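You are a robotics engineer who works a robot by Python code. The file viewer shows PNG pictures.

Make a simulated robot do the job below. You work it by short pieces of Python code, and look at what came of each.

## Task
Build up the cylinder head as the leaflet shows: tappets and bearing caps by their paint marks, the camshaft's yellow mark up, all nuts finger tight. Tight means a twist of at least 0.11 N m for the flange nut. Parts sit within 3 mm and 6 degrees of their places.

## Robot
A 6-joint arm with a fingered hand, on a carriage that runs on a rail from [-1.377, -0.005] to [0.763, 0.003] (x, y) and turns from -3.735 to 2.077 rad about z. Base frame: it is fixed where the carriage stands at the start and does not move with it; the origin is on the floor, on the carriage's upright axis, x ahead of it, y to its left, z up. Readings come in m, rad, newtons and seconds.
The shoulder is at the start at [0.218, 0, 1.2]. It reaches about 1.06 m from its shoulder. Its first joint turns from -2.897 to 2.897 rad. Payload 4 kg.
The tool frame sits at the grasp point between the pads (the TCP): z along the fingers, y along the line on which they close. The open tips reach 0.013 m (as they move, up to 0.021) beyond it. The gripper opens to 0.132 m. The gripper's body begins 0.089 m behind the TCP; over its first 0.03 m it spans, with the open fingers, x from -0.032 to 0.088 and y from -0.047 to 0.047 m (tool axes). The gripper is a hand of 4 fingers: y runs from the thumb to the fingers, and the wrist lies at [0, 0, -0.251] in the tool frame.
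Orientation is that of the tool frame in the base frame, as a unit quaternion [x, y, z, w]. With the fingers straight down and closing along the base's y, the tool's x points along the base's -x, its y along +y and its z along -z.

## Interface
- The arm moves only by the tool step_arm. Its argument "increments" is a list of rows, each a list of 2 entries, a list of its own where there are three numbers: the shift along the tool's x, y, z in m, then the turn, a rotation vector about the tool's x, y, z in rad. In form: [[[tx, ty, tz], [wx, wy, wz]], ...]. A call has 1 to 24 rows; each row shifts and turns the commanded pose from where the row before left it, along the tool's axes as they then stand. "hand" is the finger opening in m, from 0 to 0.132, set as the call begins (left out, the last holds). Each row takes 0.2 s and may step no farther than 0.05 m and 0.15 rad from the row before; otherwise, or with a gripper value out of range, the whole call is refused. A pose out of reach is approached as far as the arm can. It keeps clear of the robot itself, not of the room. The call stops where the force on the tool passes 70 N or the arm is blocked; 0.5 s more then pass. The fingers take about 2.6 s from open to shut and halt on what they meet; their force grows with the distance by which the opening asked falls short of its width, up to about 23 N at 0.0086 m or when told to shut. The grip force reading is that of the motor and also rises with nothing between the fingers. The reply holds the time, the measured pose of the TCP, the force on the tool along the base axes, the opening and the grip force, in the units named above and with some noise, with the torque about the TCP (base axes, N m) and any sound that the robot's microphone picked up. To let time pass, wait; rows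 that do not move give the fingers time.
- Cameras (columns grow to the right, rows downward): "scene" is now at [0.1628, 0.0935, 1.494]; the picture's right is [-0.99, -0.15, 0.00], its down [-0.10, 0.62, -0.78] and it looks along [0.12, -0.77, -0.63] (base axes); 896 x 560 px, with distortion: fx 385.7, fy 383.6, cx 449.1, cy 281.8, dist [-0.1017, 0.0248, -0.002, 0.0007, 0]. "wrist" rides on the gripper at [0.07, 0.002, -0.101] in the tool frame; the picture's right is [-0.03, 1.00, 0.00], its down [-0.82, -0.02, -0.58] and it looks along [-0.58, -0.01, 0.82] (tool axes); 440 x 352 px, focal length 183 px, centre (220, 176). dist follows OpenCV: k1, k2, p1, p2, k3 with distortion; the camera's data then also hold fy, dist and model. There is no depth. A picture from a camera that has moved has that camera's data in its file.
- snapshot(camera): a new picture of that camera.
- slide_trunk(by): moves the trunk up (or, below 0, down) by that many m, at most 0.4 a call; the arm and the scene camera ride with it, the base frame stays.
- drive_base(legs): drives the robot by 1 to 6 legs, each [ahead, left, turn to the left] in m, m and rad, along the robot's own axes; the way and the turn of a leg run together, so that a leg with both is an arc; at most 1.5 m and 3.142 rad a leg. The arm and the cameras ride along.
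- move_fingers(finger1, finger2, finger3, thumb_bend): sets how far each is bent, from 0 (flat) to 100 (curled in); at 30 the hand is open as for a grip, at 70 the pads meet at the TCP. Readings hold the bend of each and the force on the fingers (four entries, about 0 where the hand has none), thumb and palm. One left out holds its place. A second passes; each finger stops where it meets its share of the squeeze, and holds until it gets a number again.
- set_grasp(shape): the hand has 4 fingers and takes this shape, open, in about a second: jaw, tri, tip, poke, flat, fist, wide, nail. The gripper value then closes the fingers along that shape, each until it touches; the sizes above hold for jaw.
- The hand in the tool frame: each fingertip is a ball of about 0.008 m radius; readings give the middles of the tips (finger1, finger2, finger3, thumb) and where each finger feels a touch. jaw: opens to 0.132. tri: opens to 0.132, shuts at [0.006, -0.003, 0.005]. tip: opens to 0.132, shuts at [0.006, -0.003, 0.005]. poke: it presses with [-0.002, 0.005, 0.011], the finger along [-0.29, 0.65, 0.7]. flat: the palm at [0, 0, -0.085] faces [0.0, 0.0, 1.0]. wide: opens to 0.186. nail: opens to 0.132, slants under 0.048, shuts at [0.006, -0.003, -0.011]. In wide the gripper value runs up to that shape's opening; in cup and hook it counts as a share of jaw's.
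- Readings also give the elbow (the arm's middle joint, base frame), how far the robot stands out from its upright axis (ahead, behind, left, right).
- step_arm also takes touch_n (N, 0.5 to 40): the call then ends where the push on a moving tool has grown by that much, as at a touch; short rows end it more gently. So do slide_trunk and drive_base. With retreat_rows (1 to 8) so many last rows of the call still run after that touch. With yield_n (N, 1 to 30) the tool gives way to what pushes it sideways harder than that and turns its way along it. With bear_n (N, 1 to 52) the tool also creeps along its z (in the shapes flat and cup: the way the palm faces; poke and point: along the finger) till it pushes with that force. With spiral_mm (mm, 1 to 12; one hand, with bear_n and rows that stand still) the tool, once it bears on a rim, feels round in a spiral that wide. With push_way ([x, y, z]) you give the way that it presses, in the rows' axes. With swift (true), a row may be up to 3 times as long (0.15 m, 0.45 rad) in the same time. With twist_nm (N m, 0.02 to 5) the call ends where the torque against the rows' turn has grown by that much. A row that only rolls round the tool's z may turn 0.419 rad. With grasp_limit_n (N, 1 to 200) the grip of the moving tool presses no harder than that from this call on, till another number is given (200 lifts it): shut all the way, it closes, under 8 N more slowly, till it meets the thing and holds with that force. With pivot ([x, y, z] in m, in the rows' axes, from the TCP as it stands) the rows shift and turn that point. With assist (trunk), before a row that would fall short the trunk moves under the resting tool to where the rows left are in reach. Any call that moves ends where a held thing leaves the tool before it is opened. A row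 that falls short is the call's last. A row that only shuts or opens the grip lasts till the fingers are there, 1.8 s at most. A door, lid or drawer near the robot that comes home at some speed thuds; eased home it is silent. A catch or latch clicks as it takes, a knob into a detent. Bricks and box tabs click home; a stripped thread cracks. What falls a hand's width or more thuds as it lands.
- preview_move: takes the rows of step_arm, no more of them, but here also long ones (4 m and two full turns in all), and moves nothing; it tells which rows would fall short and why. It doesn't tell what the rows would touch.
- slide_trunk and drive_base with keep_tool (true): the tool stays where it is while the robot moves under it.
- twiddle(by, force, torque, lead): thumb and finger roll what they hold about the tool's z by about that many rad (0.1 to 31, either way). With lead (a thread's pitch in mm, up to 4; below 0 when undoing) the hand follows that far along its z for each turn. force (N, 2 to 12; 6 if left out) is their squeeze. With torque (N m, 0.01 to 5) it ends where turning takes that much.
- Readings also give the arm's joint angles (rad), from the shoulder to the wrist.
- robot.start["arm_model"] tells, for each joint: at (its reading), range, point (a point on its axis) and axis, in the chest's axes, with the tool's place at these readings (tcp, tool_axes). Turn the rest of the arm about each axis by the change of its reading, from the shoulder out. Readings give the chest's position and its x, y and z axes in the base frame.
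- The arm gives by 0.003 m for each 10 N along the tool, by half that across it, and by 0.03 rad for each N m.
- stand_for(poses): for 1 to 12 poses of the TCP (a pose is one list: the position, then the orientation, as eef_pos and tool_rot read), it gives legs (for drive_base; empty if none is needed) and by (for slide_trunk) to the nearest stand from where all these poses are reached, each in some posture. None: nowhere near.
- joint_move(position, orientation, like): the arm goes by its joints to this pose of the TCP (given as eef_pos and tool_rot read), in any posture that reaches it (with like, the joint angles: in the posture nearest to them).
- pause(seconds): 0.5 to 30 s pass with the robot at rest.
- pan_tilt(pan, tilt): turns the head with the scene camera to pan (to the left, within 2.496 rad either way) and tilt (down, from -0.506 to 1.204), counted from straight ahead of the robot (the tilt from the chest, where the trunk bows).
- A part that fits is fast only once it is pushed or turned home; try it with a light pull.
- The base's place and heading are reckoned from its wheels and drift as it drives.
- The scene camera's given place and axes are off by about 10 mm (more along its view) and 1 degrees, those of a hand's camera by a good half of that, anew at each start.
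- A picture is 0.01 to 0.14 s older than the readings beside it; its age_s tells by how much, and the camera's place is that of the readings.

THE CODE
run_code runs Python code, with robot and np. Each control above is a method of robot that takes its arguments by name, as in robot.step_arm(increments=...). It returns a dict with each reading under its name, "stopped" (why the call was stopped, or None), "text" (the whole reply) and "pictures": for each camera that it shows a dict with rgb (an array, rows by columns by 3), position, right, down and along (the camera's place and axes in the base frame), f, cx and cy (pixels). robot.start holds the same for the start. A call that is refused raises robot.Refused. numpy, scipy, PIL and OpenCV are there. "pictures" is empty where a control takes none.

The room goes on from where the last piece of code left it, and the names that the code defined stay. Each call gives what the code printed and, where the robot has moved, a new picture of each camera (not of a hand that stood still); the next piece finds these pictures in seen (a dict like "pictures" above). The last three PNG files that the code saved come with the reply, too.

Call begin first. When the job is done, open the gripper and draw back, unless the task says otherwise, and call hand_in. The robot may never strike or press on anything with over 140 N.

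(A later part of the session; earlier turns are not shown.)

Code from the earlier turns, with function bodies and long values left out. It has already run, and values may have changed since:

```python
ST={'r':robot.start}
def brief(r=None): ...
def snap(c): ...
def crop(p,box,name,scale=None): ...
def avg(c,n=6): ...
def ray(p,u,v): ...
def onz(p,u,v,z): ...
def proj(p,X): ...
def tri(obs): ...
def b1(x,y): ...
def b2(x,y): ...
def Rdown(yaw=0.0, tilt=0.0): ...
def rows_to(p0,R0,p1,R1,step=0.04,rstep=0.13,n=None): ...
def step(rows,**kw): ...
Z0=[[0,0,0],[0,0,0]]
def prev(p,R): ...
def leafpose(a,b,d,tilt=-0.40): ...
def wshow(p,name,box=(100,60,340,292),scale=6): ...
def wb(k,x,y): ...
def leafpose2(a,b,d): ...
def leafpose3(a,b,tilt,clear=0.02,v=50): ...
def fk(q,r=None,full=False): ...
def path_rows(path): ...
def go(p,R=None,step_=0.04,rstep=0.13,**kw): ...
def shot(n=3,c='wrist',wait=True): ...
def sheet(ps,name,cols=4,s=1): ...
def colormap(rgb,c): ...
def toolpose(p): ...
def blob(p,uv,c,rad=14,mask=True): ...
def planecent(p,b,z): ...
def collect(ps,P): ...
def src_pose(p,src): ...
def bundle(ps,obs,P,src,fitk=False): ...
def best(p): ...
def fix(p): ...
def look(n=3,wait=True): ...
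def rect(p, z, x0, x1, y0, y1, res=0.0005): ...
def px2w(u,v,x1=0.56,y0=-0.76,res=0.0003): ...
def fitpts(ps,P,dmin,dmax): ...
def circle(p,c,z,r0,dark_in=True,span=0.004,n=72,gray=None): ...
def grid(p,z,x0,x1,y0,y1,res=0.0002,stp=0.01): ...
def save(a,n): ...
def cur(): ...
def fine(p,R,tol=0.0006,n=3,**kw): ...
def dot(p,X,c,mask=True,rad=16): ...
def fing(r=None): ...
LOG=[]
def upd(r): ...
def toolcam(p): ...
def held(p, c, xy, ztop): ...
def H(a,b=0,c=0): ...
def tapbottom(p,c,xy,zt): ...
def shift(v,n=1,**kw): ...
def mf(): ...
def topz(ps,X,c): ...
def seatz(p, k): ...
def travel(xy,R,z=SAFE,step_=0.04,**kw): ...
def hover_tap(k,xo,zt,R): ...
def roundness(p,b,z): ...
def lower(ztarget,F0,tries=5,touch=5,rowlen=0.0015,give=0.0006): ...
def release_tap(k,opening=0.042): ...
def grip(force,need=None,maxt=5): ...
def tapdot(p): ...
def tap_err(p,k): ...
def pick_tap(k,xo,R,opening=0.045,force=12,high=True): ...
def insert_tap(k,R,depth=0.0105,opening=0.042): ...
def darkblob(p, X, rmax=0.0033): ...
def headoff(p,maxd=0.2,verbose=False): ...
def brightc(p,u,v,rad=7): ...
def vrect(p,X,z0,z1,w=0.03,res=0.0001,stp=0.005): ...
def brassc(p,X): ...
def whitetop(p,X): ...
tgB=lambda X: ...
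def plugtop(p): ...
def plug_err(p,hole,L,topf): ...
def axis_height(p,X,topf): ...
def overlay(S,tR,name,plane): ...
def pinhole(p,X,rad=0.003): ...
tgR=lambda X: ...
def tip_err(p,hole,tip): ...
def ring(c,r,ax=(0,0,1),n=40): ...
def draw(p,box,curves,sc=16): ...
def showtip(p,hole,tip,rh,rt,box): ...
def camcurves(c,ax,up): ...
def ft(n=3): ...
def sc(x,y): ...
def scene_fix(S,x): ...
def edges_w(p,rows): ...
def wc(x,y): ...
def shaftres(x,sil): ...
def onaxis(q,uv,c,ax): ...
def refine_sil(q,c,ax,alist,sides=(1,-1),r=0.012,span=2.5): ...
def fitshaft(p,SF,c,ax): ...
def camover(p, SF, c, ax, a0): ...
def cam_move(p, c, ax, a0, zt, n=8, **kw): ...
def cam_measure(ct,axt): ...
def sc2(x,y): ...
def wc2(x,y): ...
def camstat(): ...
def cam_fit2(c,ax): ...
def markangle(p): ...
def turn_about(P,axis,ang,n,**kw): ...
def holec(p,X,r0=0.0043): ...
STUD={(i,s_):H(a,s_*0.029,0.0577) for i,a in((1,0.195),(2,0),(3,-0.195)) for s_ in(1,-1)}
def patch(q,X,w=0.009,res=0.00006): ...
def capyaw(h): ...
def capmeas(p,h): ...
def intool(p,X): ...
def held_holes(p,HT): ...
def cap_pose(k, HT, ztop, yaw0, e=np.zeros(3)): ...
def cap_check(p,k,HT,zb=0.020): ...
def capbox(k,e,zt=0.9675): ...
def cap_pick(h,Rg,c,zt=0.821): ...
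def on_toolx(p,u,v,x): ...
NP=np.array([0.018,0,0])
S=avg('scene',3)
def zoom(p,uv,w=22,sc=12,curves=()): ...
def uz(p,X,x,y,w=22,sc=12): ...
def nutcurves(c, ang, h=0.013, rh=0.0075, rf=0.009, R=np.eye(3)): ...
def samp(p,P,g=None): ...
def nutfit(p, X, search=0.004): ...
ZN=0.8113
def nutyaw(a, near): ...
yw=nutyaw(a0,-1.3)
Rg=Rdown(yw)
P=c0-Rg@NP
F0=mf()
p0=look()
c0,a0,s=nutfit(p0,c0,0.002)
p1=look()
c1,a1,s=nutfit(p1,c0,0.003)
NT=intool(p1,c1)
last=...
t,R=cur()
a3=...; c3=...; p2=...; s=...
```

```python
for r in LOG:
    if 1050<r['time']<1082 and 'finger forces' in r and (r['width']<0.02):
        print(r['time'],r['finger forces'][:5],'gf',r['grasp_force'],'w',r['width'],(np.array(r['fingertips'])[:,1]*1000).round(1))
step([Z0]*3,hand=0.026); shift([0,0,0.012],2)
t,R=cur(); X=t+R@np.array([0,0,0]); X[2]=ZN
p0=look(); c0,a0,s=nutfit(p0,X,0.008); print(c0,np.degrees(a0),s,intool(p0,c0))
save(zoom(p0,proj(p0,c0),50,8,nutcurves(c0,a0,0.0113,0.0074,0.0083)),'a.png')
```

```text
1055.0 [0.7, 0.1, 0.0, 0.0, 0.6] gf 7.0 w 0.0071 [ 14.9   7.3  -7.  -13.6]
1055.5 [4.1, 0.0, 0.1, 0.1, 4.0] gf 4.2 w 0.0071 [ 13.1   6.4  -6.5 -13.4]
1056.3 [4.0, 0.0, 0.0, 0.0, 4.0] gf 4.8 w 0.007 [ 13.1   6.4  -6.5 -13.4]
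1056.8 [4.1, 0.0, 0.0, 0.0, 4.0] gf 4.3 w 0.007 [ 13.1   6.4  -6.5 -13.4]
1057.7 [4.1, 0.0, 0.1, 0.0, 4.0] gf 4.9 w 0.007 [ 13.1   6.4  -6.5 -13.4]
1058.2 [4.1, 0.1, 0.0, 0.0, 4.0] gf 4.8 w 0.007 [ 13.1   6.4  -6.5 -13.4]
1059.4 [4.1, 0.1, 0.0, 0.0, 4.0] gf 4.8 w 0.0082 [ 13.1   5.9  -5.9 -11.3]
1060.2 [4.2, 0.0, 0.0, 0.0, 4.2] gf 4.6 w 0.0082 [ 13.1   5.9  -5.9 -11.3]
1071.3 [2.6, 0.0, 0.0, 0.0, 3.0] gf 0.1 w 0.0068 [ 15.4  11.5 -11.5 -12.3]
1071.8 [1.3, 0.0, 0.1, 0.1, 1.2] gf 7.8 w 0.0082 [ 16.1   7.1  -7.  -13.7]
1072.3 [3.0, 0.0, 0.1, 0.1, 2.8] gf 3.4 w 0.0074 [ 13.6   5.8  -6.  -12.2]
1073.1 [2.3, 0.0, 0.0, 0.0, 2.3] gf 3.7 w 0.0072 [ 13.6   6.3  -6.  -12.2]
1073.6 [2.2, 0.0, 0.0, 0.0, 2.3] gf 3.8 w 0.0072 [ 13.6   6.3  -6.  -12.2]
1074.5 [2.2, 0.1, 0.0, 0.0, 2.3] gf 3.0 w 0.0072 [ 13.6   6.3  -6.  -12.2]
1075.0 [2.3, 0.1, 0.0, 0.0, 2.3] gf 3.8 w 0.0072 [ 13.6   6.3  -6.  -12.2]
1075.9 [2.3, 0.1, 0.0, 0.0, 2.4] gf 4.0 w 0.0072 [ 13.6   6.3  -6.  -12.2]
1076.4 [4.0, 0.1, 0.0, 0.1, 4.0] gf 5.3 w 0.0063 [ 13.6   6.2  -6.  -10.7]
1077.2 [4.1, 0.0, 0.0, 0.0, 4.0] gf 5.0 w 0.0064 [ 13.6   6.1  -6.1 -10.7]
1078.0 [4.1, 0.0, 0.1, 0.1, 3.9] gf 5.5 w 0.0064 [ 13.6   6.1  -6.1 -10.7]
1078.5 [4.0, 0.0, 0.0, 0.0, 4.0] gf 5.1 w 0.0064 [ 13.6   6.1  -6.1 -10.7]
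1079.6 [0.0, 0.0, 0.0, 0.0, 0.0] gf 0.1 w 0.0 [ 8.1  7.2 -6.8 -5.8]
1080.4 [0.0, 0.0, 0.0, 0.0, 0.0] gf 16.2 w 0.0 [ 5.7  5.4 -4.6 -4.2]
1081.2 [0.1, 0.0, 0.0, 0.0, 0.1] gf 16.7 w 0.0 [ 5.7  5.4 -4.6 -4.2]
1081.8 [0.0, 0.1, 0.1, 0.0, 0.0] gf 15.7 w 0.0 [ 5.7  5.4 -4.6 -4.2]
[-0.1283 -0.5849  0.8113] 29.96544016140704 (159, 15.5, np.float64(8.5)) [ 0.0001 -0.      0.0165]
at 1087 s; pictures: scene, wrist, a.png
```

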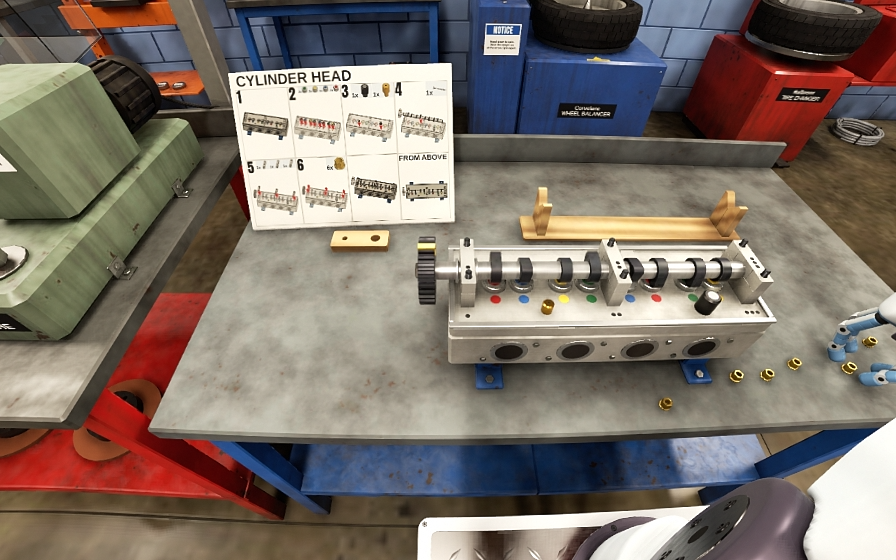

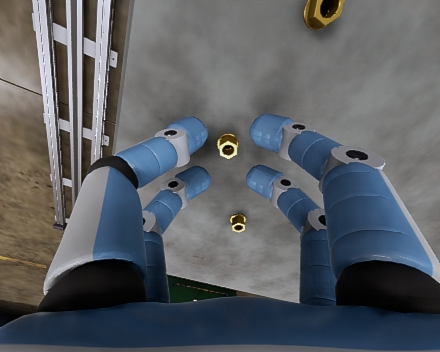

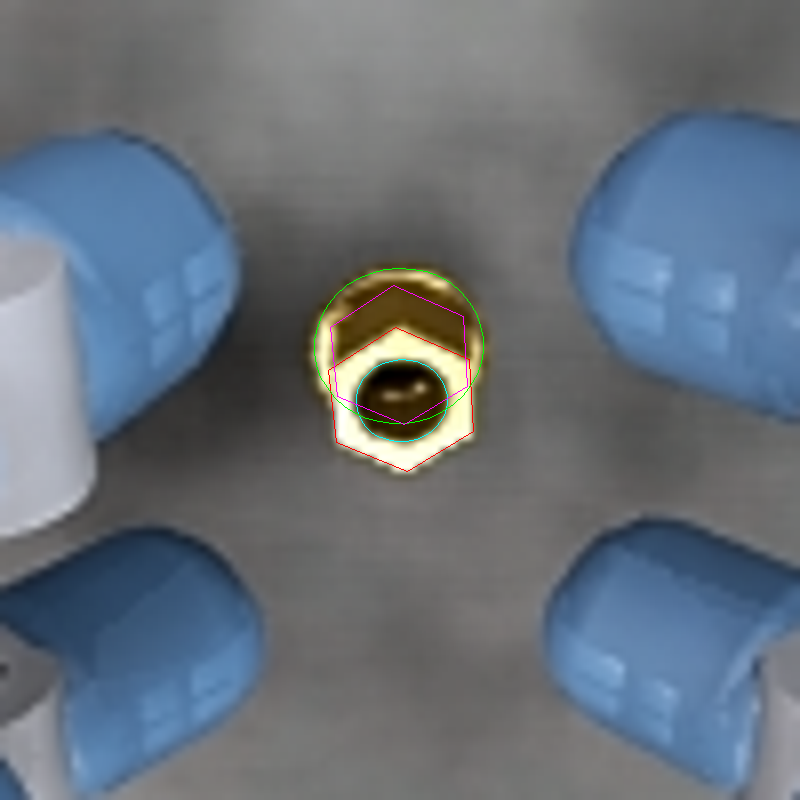

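```python
yw=nutyaw(a0,-1.3); Rg=Rdown(yw); P=c0-Rg@np.array([0.0185,0,0]); t,R=cur(); P[2]=t[2]; go(P,Rg,step_=0.01); P[2]=0.8146; go(P,Rg,step_=0.004); print(fine(P,Rg,tol=0.0004))
def nutstat(X,tag=''):
    p=look(2); c,a,s=nutfit(p,X,0.003); r=ST['r']; T=np.array(r['fingertips'])*1000
    yaw=np.arctan2(p['R'][1,1],p['R'][0,1]); rel=(np.degrees(a+np.pi/6-yaw)+30)%60-30
    print(tag,'nut',(intool(p,c)*1000).round(1),'rel',round(rel,1),s[0],'ff',r['finger forces'][:5],'gf',r['grasp_force'],'w',r['width'],'tips',T[[0,3]].round(1).tolist()); return p,c,a
ps=[nutstat(c0,'open')]
for w in (0.014,0.0105,0.007,0.0035):
    step([Z0]*2,hand=w,grasp_limit_n=6); mf(); ps.append(nutstat(ps[-1][1],w))
save(np.hstack([zoom(q,proj(q,cc),22,8,nutcurves(cc,aa,0.0113,0.0074,0.0083)) for q,cc,aa in ps]),'a.png')
```

```text
(array([-0.4323, -0.3949,  1.4279]), array([ 4.4698,  2.1853, -1.1141]))
open nut [18.   0.1  3.9] rel -1.2 169 ff [0.0, 0.0, 0.0, 0.0, 0.1] gf 0.0 w 0.0255 tips [[18.9, 20.6, 5.0], [17.9, -20.5, 5.1]]
0.014 nut [16.1  0.1  3.9] rel -21.4 164 ff [0.3, 0.0, 0.0, 0.0, 0.4] gf 0.6 w 0.0136 tips [[18.5, 14.0, 5.0], [17.4, -14.0, 5.1]]
0.0105 nut [15.7  0.6  3.9] rel -23.9 162 ff [1.1, 0.0, 0.0, 0.0, 1.1] gf 1.3 w 0.0098 tips [[17.9, 14.2, 5.0], [18.1, -14.0, 5.6]]
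0.007 nut [15.6  0.3  3.9] rel -26.7 150 ff [5.5, 0.0, 0.1, 0.1, 5.5] gf 6.0 w 0.0094 tips [[17.9, 12.1, 5.4], [17.8, -11.4, 5.8]]
0.0035 nut [15.6  0.3  3.9] rel -26.8 150 ff [5.4, 0.0, 0.0, 0.1, 5.6] gf 6.0 w 0.0094 tips [[17.9, 12.1, 5.4], [17.8, -11.4, 5.8]]
at 1099 s; pictures: scene, wrist, a.png
```

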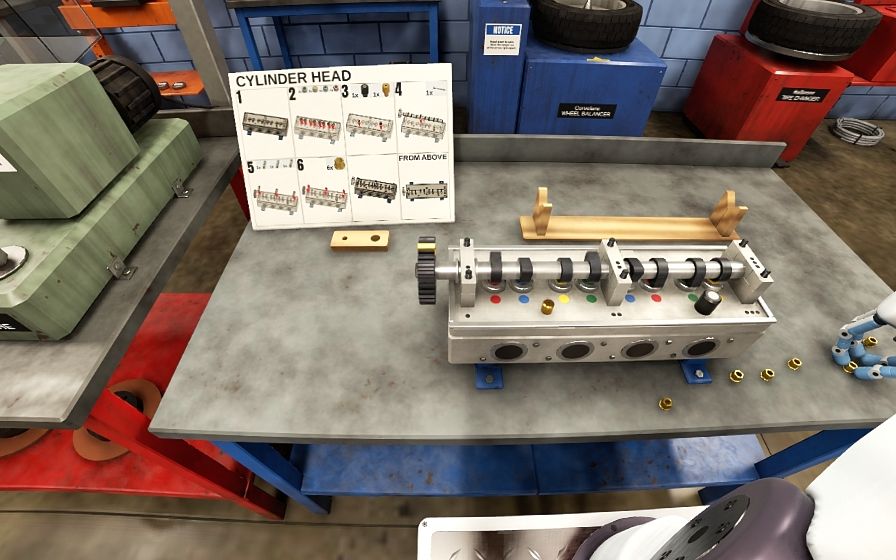

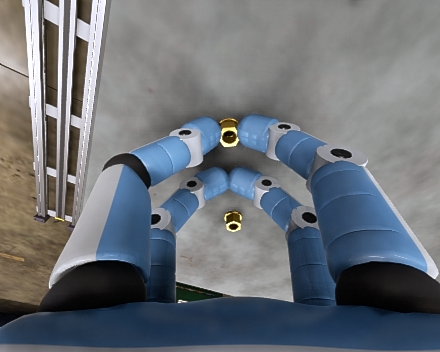

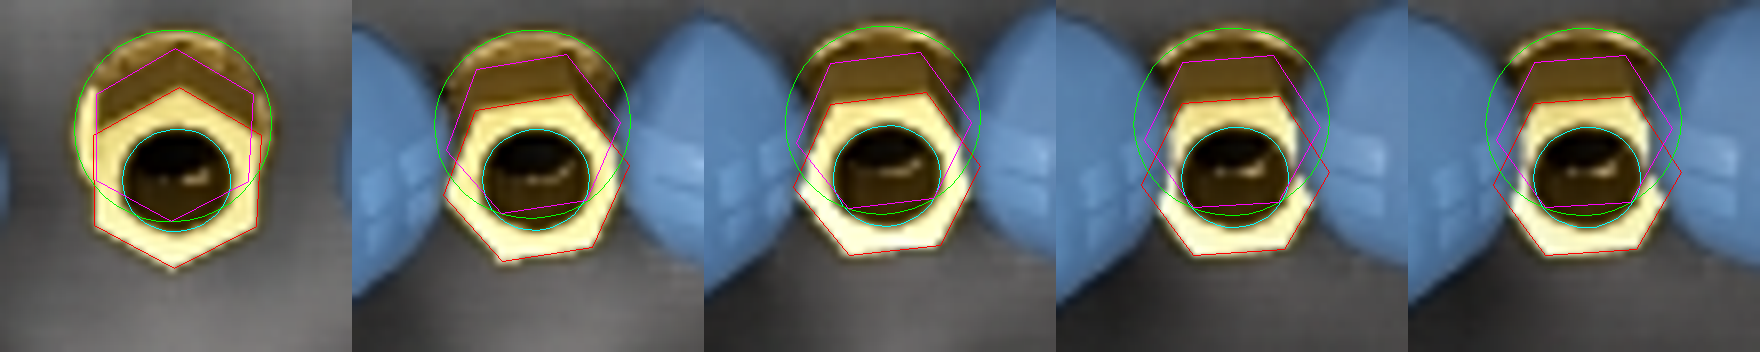

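```python
step([Z0]*3,hand=0.024)
p,c0,a0=nutstat(ps[-1][1],'open')
def nutyaw(a,near):
    return a+np.round((near-a)/(np.pi/3))*np.pi/3
yw=nutyaw(a0,-1.3); Rg=Rdown(yw); P=c0-Rg@np.array([0.0182,0,0]); P[2]=0.8145; go(P,Rg,step_=0.004); print(fine(P,Rg,tol=0.0004))
ps=[nutstat(c0,'open')]
for lim in (6,10,15,22):
    step([Z0]*2,hand=0.0,grasp_limit_n=lim); mf(); mf(); ps.append(nutstat(ps[-1][1],lim))
    if abs(intool(ps[-1][0],ps[-1][1])[0]-0.018)>0.002: break
save(np.hstack([zoom(q,proj(q,cc),22,8,nutcurves(cc,aa,0.0113,0.0074,0.0083)) for q,cc,aa in ps]),'a.png')
```

```text
open nut [15.9  0.3  3.9] rel -26.6 167 ff [0.0, 0.1, 0.0, 0.0, 0.0] gf 0.0 w 0.024 tips [[18.5, 20.6, 4.4], [18.9, -19.0, 4.6]]
(array([ 0.0936, -0.6426,  0.3641]), array([ 4.9172, -8.4231, -1.8615]))
open nut [19.2 -0.5  3.7] rel -29.5 166 ff [0.0, 0.1, 0.0, 0.1, 0.0] gf 0.0 w 0.024 tips [[18.5, 20.6, 4.4], [18.9, -19.0, 4.6]]
6 nut [18.7 -0.5  3.7] rel -27.7 153 ff [4.8, 0.0, 0.1, 0.0, 4.8] gf 5.8 w 0.0081 tips [[18.0, 11.2, 3.6], [17.7, -13.3, 5.2]]
10 nut [18.8 -0.3  3.7] rel -28.7 140 ff [8.4, 0.0, 0.1, 0.1, 8.4] gf 10.3 w 0.0067 tips [[17.6, 12.3, 5.2], [17.5, -11.8, 5.1]]
15 nut [18.8 -0.4  3.7] rel -28.1 131 ff [13.6, 0.0, 0.1, 0.0, 13.6] gf 14.8 w 0.007 tips [[17.9, 10.6, 4.1], [17.5, -11.8, 5.1]]
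22 nut [18.6 -0.3  3.7] rel -29.3 125 ff [20.8, 0.1, 0.0, 0.0, 20.8] gf 22.0 w 0.0071 tips [[17.9, 10.6, 4.1], [18.5, -11.3, 4.1]]
at 1116 s; pictures: scene, wrist, a.png
```

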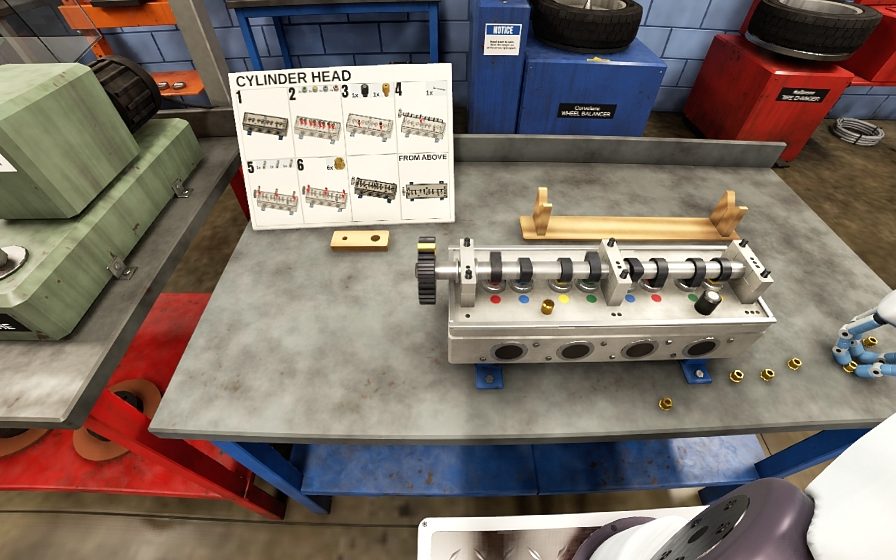

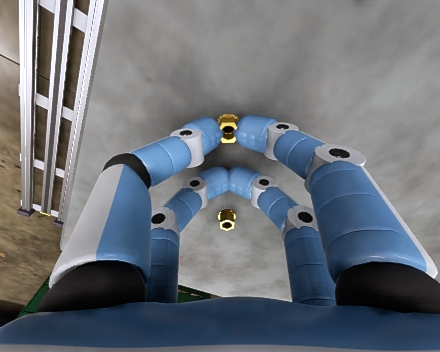

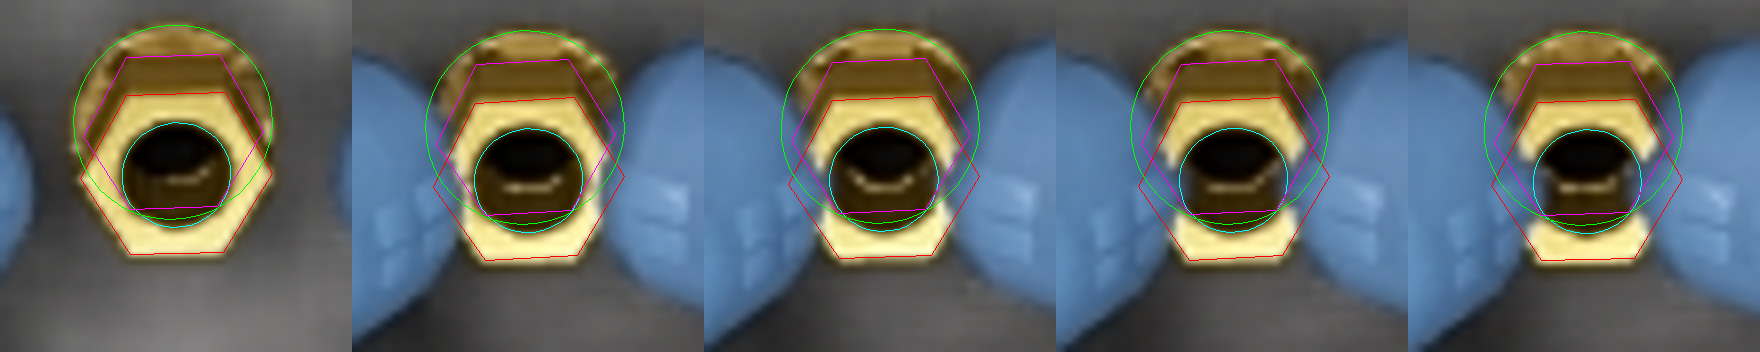

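```python
step([Z0]*2,hand=0.0,grasp_limit_n=8); mf(); p,c,a=nutstat(ps[-1][1],8); NT=intool(p,c)
def held_nut(NT,tag='held'):
    t,R=cur(); p,c,a=nutstat(t+R@NT,tag); return p,intool(p,c),c,a
shift([0,0,0.01],3); p,NT2,c,a=held_nut(NT)
t,R=cur(); go([t[0],t[1],1.02],R,step_=0.025)
key=(3,1); Rs=Rdown(0.0); P=STUD[key]-Rs@NT2; P[2]=1.02; go(P,Rs,step_=0.03); P[2]=0.998; go(P,Rs,step_=0.008); print(fine(P,Rs))
p,NT2,c,a=held_nut(NT); e=headoff(p,0.25); print(e, (STUD[key]+e-(p['t']+p['R']@(NT2+[0,0,0.0113])))*1000)
save(zoom(p,proj(p,c),45,10,nutcurves(c,a,0.0113,0.0074,0.0083)+[(ring(STUD[key]+e,0.00275),(255,255,255))]),'a.png')
```

```text
8 nut [18.9 -0.8  3.7] rel -28.2 141 ff [7.8, 0.1, 0.0, 0.0, 7.6] gf 8.2 w 0.0066 tips [[18.4, 11.3, 5.2], [19.0, -13.5, 4.6]]
held nut [18.5 -0.8  4.6] rel -28.0 113 ff [7.6, 0.0, 0.0, 0.1, 7.9] gf 7.9 w 0.0067 tips [[18.4, 11.3, 5.2], [19.0, -13.5, 4.6]]
(array([ 0.3487, -0.7167, -0.8649]), array([ 1.1484,  2.9767, -0.9407]))
held nut [16.2 -3.5  4. ] rel 19.7 19 ff [7.6, 0.0, 0.1, 0.1, 7.7] gf 8.1 w 0.0067 tips [[18.4, 11.3, 5.2], [19.0, -13.5, 4.6]]
[0.0006 0.     0.    ] [ 2.2479  3.6865 -4.1383]
at 1127 s; pictures: scene, wrist, a.png
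```

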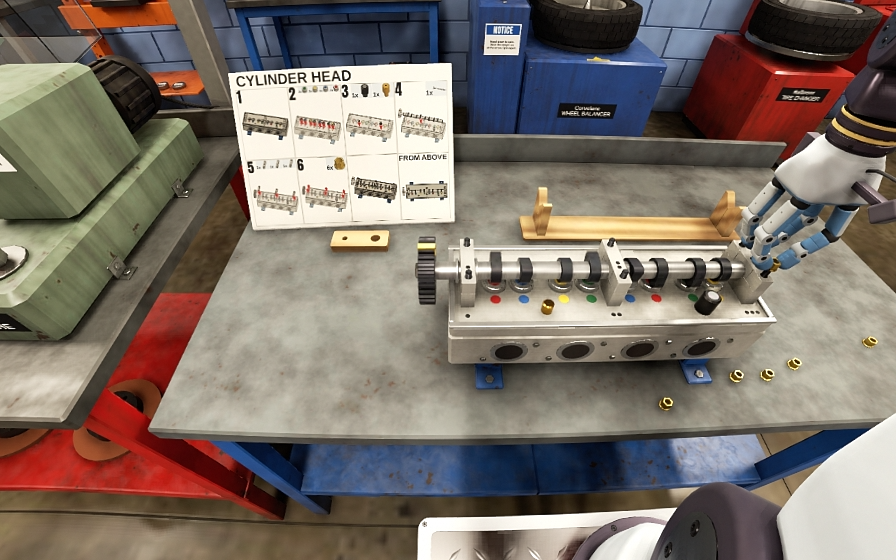

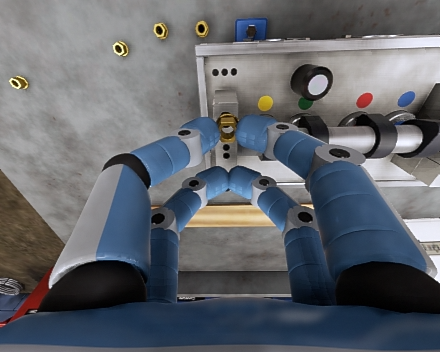

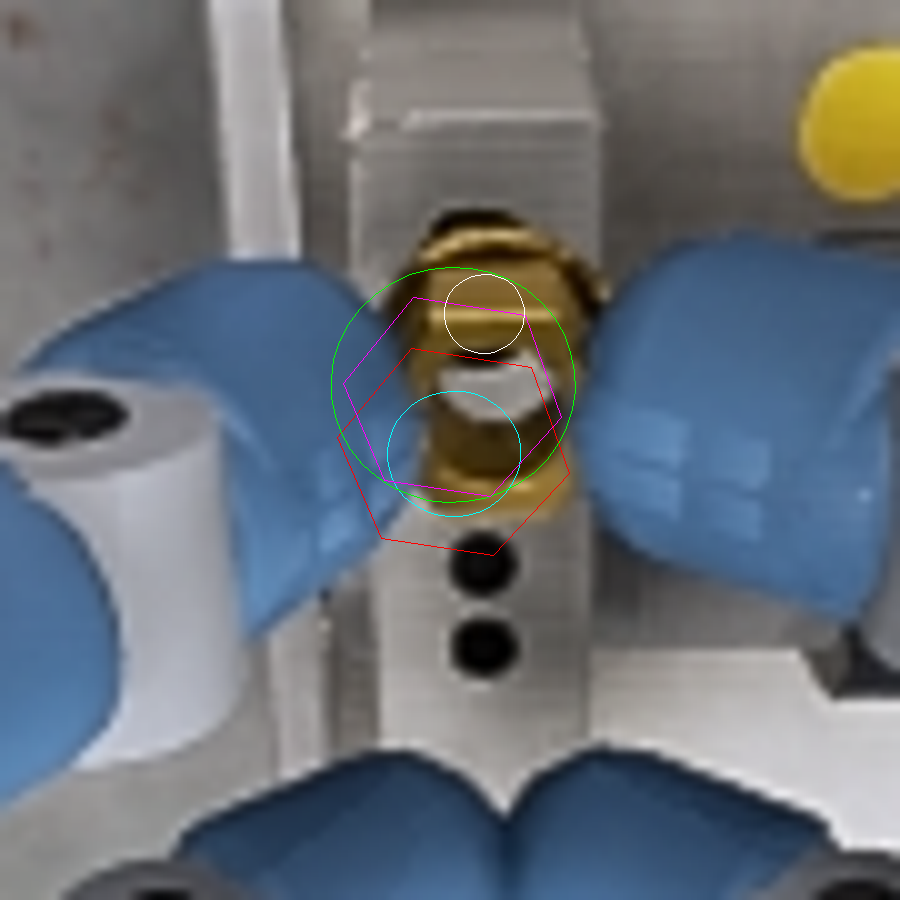

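```python
FL=np.diag([1.,-1,-1])
def toolpic(p):
    q=dict(p); M=FL@p['R'].T; q['position']=M@(p['position']-p['t'])
    for k in ('right','down','along'): q[k]=M@p[k]
    return q
q=toolpic(p); q0=toolpic(ps[1][0])
X=FL@NT
print(NT)
save(np.hstack([zoom(qq,proj(qq,X),30,13,nutcurves(X,np.pi/2+np.radians(2),0.0113,0.0074,0.0083)) for qq in (q0,q)]),'a.png')
```

```text
[ 0.0189 -0.0008  0.0037]
at 1127 s; pictures: a.png
```

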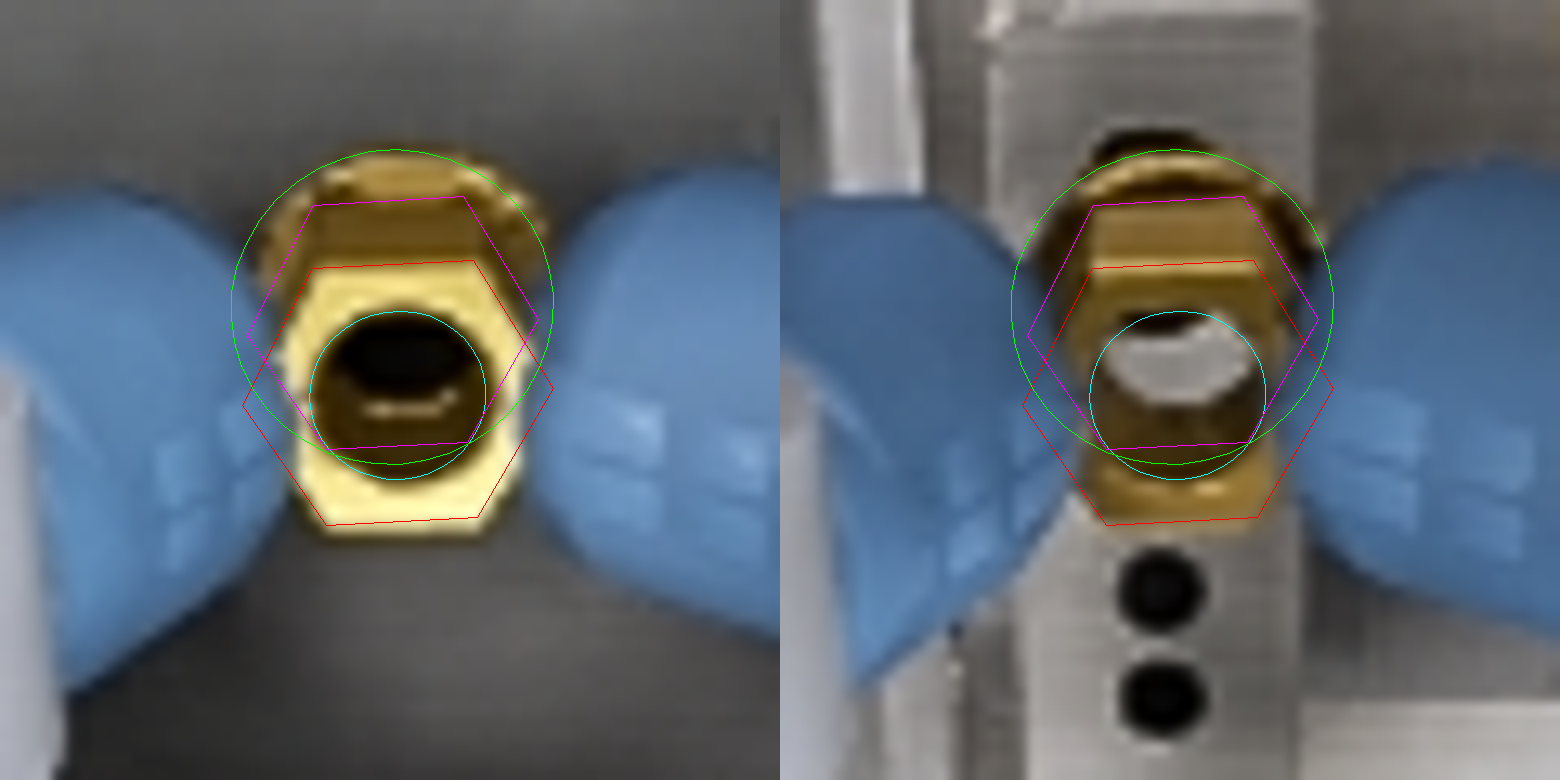

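```python
NT=np.array([0.0188,-0.0007,0.0037])
def nut_err(key,NT,p=None):
    p=p or look(3); e=headoff(p,0.25)
    if e is None: e=np.zeros(3); print('no mark')
    err=STUD[key]+e-(p['t']+p['R']@(NT+[0,0,0.0113])); print('  e',(e*1000).round(1),'stud-nutbottom',(err*1000).round(1)); return p,err
def nut_align(key,NT,n=4,tol=0.0005):
    for i in range(n):
        p,err=nut_err(key,NT)
        if np.abs(err[:2]).max()<tol: break
        shift([err[0],err[1],0])
    return p,err
p,err=nut_align(key,NT)
F0=ft(3)[0]
for i in range(10):
    shift([0,0,-0.001]); f=mf()-F0; t,R=cur(); print((t+R@(NT+[0,0,0.0113])).round(4),f,ST['r']['finger forces'])
    if f[2]>1.0 or np.abs(f[:2]).max()>1.5: break
p=look(); q=toolpic(p); X=FL@NT
save(zoom(q,proj(q,X),30,13,nutcurves(X,np.pi/2+np.radians(2),0.0113,0.0074,0.0083)),'a.png')
```

```text
e [ 0.6  0.  -0. ] stud-nutbottom [-0.5  1.  -4.5]
  e [0.  1.1 0. ] stud-nutbottom [ 0.5  0.  -4.2]
[ 0.1004 -0.6399  0.9814] [-0.2767  0.27   -0.05  ] [7.7, 0.1, 0.0, 0.0, 7.7, 0.0]
[ 0.1001 -0.6398  0.9796] [-0.3667 -0.09    0.04  ] [7.7, 0.0, 0.1, 0.1, 7.6, 0.0]
[ 0.1004 -0.6406  0.9784] [-0.3067  0.07   -0.11  ] [7.7, 0.0, 0.0, 0.1, 7.7, 0.0]
[ 0.0999 -0.6401  0.978 ] [-0.2167 -0.25    0.22  ] [7.5, 0.1, 0.1, 0.0, 7.7, 0.1]
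[ 0.0998 -0.6402  0.9774] [-0.0067 -0.27   -0.08  ] [7.4, 0.0, 0.1, 0.0, 7.5, 0.1]
[ 0.1016 -0.6401  0.9754] [-0.5267 -0.24    0.29  ] [7.6, 0.0, 0.1, 0.0, 7.9, 0.1]
[ 0.1007 -0.6405  0.9758] [-0.8667 -0.37    0.18  ] [7.3, 0.0, 0.1, 0.1, 8.1, 0.0]
[ 0.1009 -0.6404  0.9744] [-1.3167 -1.37   -0.23  ] [6.5, 0.0, 0.0, 0.0, 7.9, 0.1]
[ 0.1002 -0.6404  0.9729] [-1.0167 -2.21   -0.95  ] [7.3, 0.0, 0.0, 0.0, 7.5, 0.1]
at 1144 s; pictures: scene, wrist, a.png
```

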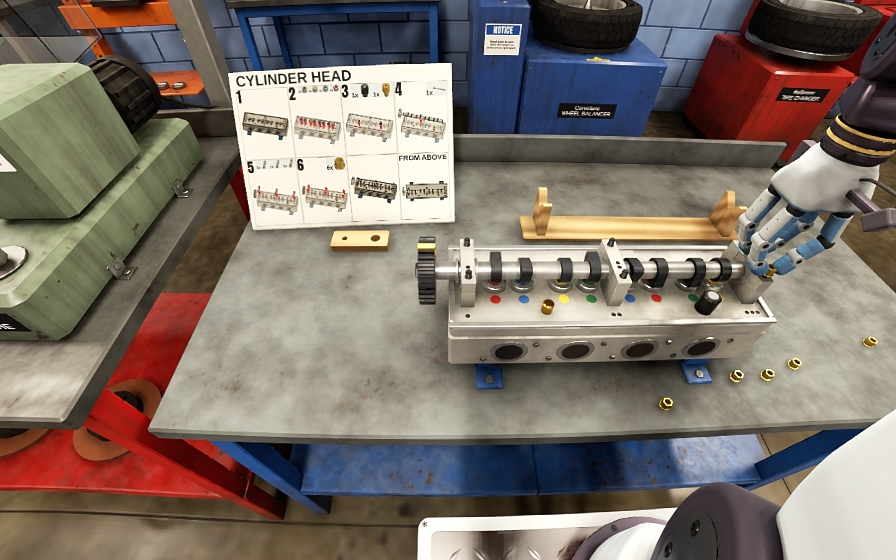

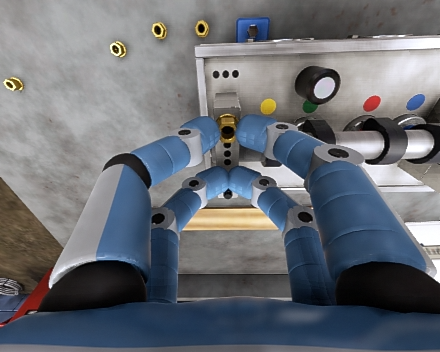

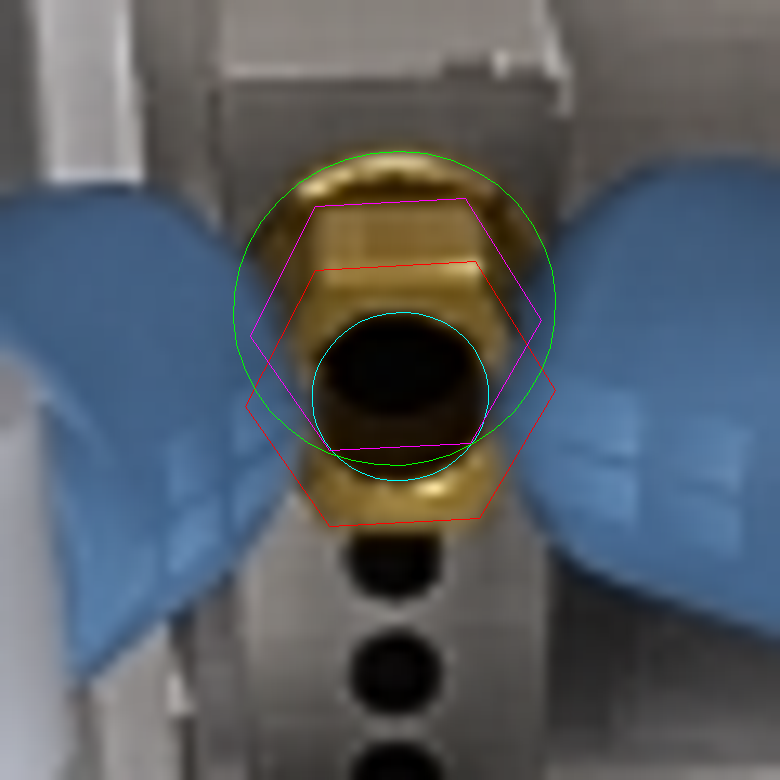

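```python
def nb(NT): 
    t,R=cur(); return (t+R@(NT+[0,0,0.0113]))
f,tq=ft(2); print(f-F0,tq)
shift([-0.0002,-0.0005,0]); print(nb(NT).round(4),mf()-F0)
for i in range(5):
    shift([0,0,-0.0007]); f=mf()-F0; print(nb(NT).round(4),f,ST['r']['finger forces'],ST['r']['torque'])
    if f[2]>1.0 or np.abs(f[:2]).max()>3: break
p=look(); q=toolpic(p); X=FL@NT
save(zoom(q,proj(q,X),30,13,nutcurves(X,np.pi/2+np.radians(2),0.0113,0.0074,0.0083)),'a.png')
```

```text
[-0.5967 -2.775  -1.64  ] [-0.05  0.02  0.01]
[ 0.1004 -0.6408  0.9724] [-0.4467 -2.43   -1.85  ]
[ 0.1005 -0.6415  0.9725] [-0.5667 -1.31   -0.88  ] [7.5, 0.0, 0.0, 0.0, 7.7, 0.0] [-0.02, -0.01, -0.03]
[ 0.1005 -0.6415  0.9723] [-0.5467 -0.7     0.16  ] [7.6, 0.0, 0.0, 0.1, 7.8, 0.0] [-0.01, 0.02, 0.01]
[ 0.1003 -0.6415  0.9718] [-0.4767 -0.74    1.5   ] [7.7, 0.1, 0.0, 0.0, 8.0, 0.0] [0.01, 0.01, 0.0]
at 1151 s; pictures: scene, wrist, a.png
```

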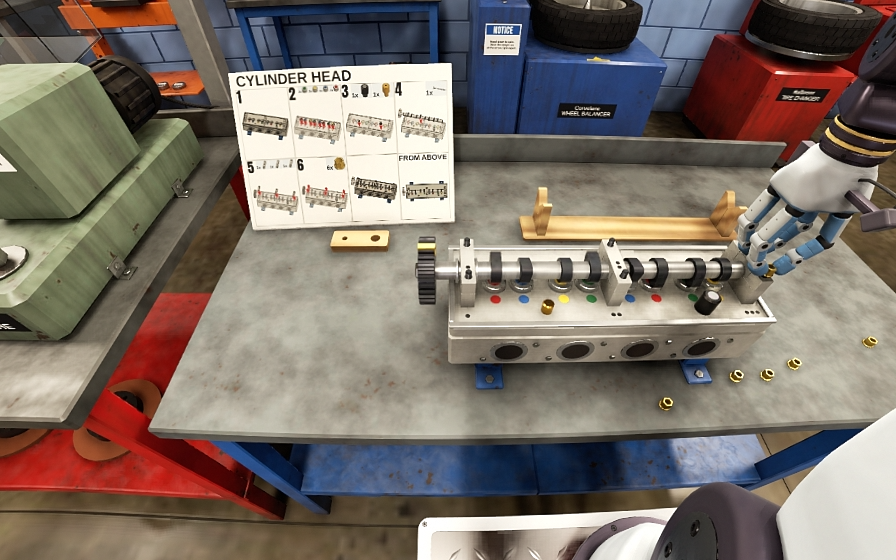

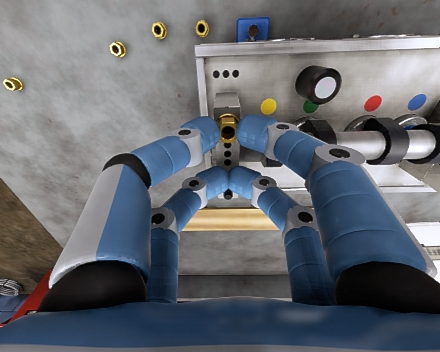

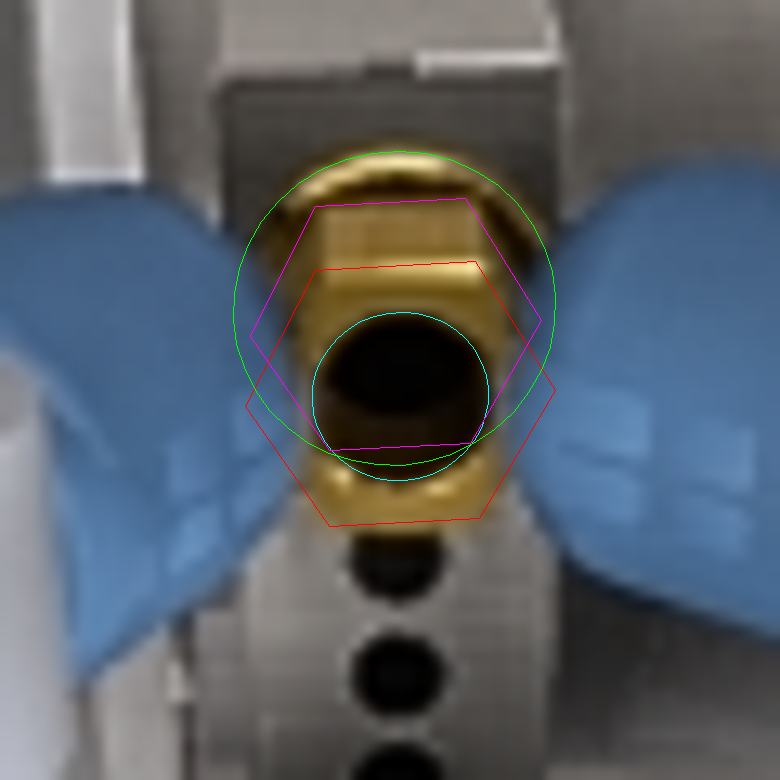

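```python
PITCH=0.00125
def yawof(R): return np.arctan2(R[1,1],R[0,1])
def roll(ang,piv,rate=0.2,dz=None,**kw):
    n=max(1,int(np.ceil(abs(ang)/rate))); dz=PITCH*ang/(2*np.pi) if dz is None else dz
    return step([[[0,0,dz/n],[0,0,ang/n]]]*n,pivot=[float(piv[0]),float(piv[1]),0.005],**kw)
def wrench(NT,F0,T0=np.zeros(3),n=2):
    f,tq=ft(n); f=f-F0; tq=tq-T0; t,R=cur(); r=R@np.array([NT[0],NT[1],0.005]); tz=(tq-np.cross(r,f))[2]
    return f,tz
for i in range(3):
    r=roll(np.pi/3,NT,0.15,twist_nm=0.2); f,tz=wrench(NT,F0); t,R=cur()
    print(round(np.degrees(yawof(R))),nb(NT).round(4),f.round(1),round(tz,3),ST['r']['finger forces'],r['stopped'])
    if r['stopped'] or np.abs(f).max()>6: break
p=look(); q=toolpic(p); X=FL@NT
save(zoom(q,proj(q,X),30,13,nutcurves(X,np.pi/2+np.radians(2),0.0113,0.0074,0.0083)),'a.png')
```

```text
-60 [ 0.0998 -0.6398  0.9707] [ 0.2 -0.8  1.9] 0.005 [7.6, 0.1, 0.0, 0.0, 7.1, 0.1] None
-120 [ 0.1002 -0.6403  0.9715] [ 1.  -0.4 -0.2] 0.023 [7.2, 0.0, 0.1, 0.1, 7.6, 0.0] None
-180 [ 0.0999 -0.6407  0.9724] [ 0.6  0.1 -0.2] 0.024 [7.2, 0.0, 0.0, 0.0, 8.3, 0.0] None
at 1161 s; pictures: scene, wrist, a.png
```

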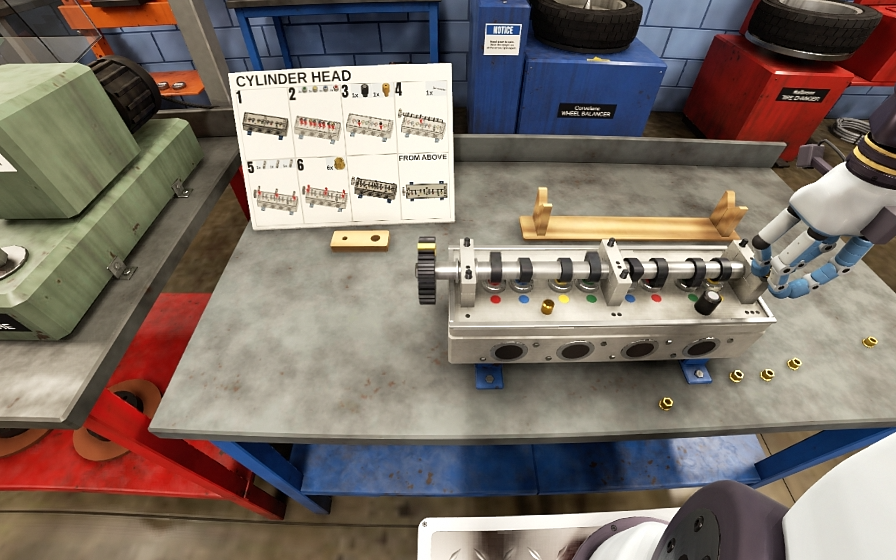

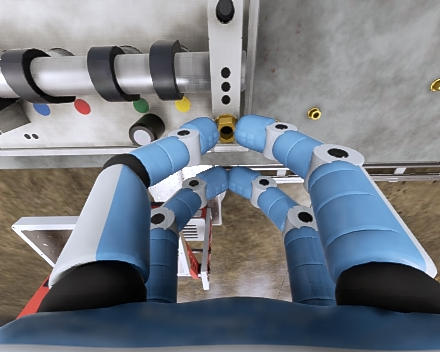

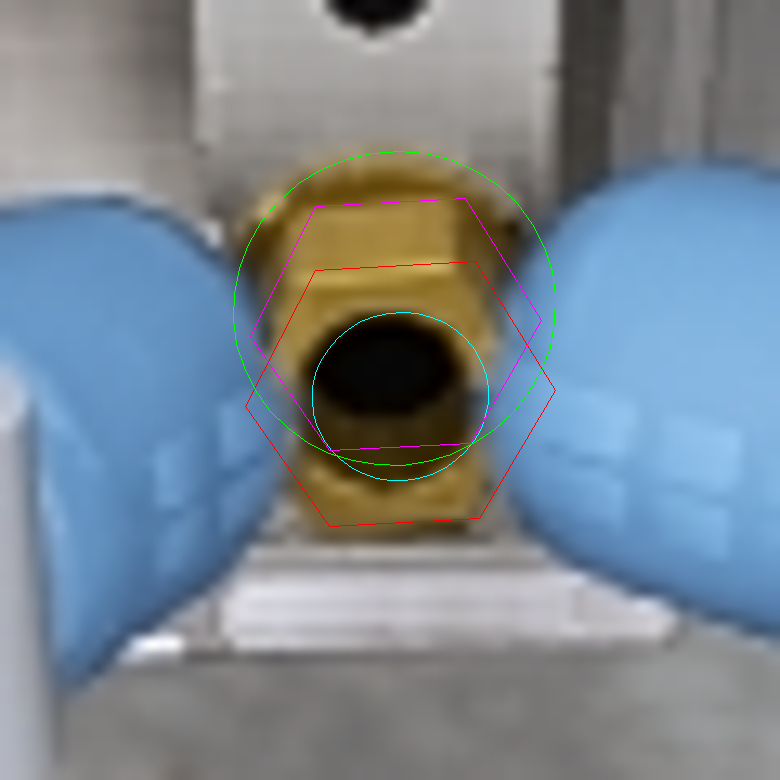

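```python
r=roll(np.pi/3,NT,0.15,twist_nm=0.2); f,tz=wrench(NT,F0); print(nb(NT).round(4),f.round(1),round(tz,3))
step([Z0]*2,hand=0.021); fing()
def stud_view(key,zt,tag=''):
    p=look(3); e=headoff(p,0.25); e=np.zeros(3) if e is None else e
    X=STUD[key]+e; X[2]=zt; c,a,s=nutfit(p,X,0.002)
    yaw=yawof(p['R']); rel=(np.degrees(a-yaw)+30)%60-30
    d=X-p['position']; hd=d[:2]/np.linalg.norm(d[:2]); dzs=-((c-X)[:2]@hd)*d[2]/np.linalg.norm(d[:2])
    print(tag,'yaw',round(np.degrees(yaw)),'e',(e*1000).round(1),'off',((c-X)*1000).round(1),'ztop',round(zt+dzs,4),'corner rel',round(rel,1),s,'tool',(intool(p,c)*1000).round(1))
    return p,c,a,X
v1=stud_view(key,0.983)
roll(-np.pi/3,NT,0.3,dz=0); v2=stud_view(key,0.983)
roll(-np.pi,NT,0.3,dz=0); v3=stud_view(key,0.983)
save(np.hstack([zoom(p,proj(p,X),26,11,nutcurves(X,a,0.0113,0.0074,0.0083)) for p,c,a,X in (v1,v2,v3)]),'a.png')
S=avg('scene',3); crop(S,(720,220,820,320),'b.png',9)
```

```text
[ 0.1009 -0.6405  0.9706] [ 0.6  0.1 -0.4] 0.006
 tips [[0.0184, 0.0187, 0.0048], [-0.0179, 0.018, 0.0067], [-0.0178, -0.0193, 0.0063], [0.0181, -0.0182, 0.0052]] ff [0.0, 0.0, 0.0, 0.0, 0.0, 0.0] bend [64.0, 64.0, 63.0, 64.0]
  > mean force: [0.33, 0.26, 0.01]
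  > joints allow a turn about the tool's z of: [0.873, -5.061]
 yaw 120 e [ 0.4 -0.3  0. ] off [ 0.4 -0.2  0. ] ztop 0.9834 corner rel -28.8 (103, 4.0, np.float64(8.5)) tool [18.7 -1.2  2.8]
Traceback (most recent call last):
  File "code129", line 11, in <module>
    roll(-np.pi/3,NT,0.3,dz=0); v2=stud_view(key,0.983)
    ~~~~^^^^^^^^^^^^^^^^^^^^^^
  File "code128", line 5, in roll
    return step([[[0,0,dz/n],[0,0,ang/n]]]*n,pivot=[float(piv[0]),float(piv[1]),0.005],**kw)
  File "code8", line 19, in step
    r=upd(robot.step_arm(increments=rows,**kw)); return r
          ~~~~~~~~~~~~~~^^^^^^^^^^^^^^^^^^^^^^
Refused: row 1 steps farther than a row can; nothing moved
at 1166 s; pictures: scene, wrist
```

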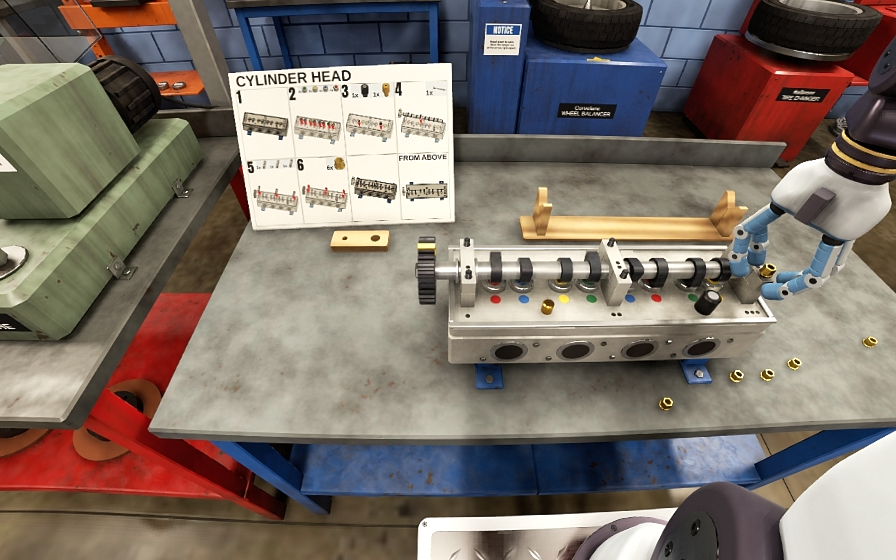

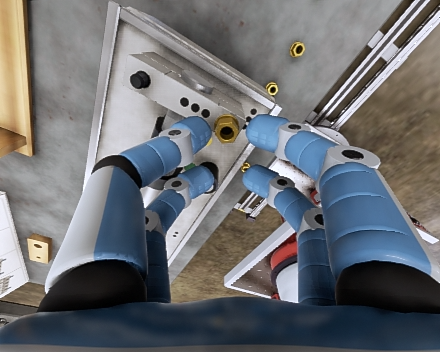

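```python
def roll(ang,piv,rate=0.1497,dz=None,**kw):
    n=max(1,int(np.ceil(abs(ang)/rate))); dz=PITCH*ang/(2*np.pi) if dz is None else dz
    k=int(np.ceil(n/24)); 
    for i in range(k):
        m=n//k+(1 if i<n%k else 0)
        r=step([[[0,0,float(dz/n)],[0,0,float(ang/n)]]]*m,pivot=[float(piv[0]),float(piv[1]),0.005],**kw)
        if r['stopped']: break
    return r
roll(-np.pi/3,NT,dz=0); v2=stud_view(key,0.983)
roll(-np.pi,NT,dz=0); v3=stud_view(key,0.983)
save(np.hstack([zoom(p,proj(p,X),26,11,nutcurves(X,a,0.0113,0.0074,0.0083)) for p,c,a,X in (v1,v2,v3)]),'a.png')
S=avg('scene',3); crop(S,(720,220,820,320),'b.png',9); print(nb(NT))
```

```text
yaw -180 e [-0.4  0.4 -0. ] off [ 0.5 -0.4  0. ] ztop 0.9819 corner rel 4.6 (114, 6.3, np.float64(8.5)) tool [19.1 -1.1  2.9]
 yaw 0 e [0.9 0.5 0. ] off [-0.1 -0.9  0. ] ztop 0.9852 corner rel 6.7 (112, 3.1, np.float64(8.6)) tool [18.5 -0.4  2.8]
[ 0.1007 -0.6404  0.9708]
at 1173 s; pictures: scene, wrist, a.png, b.png
```

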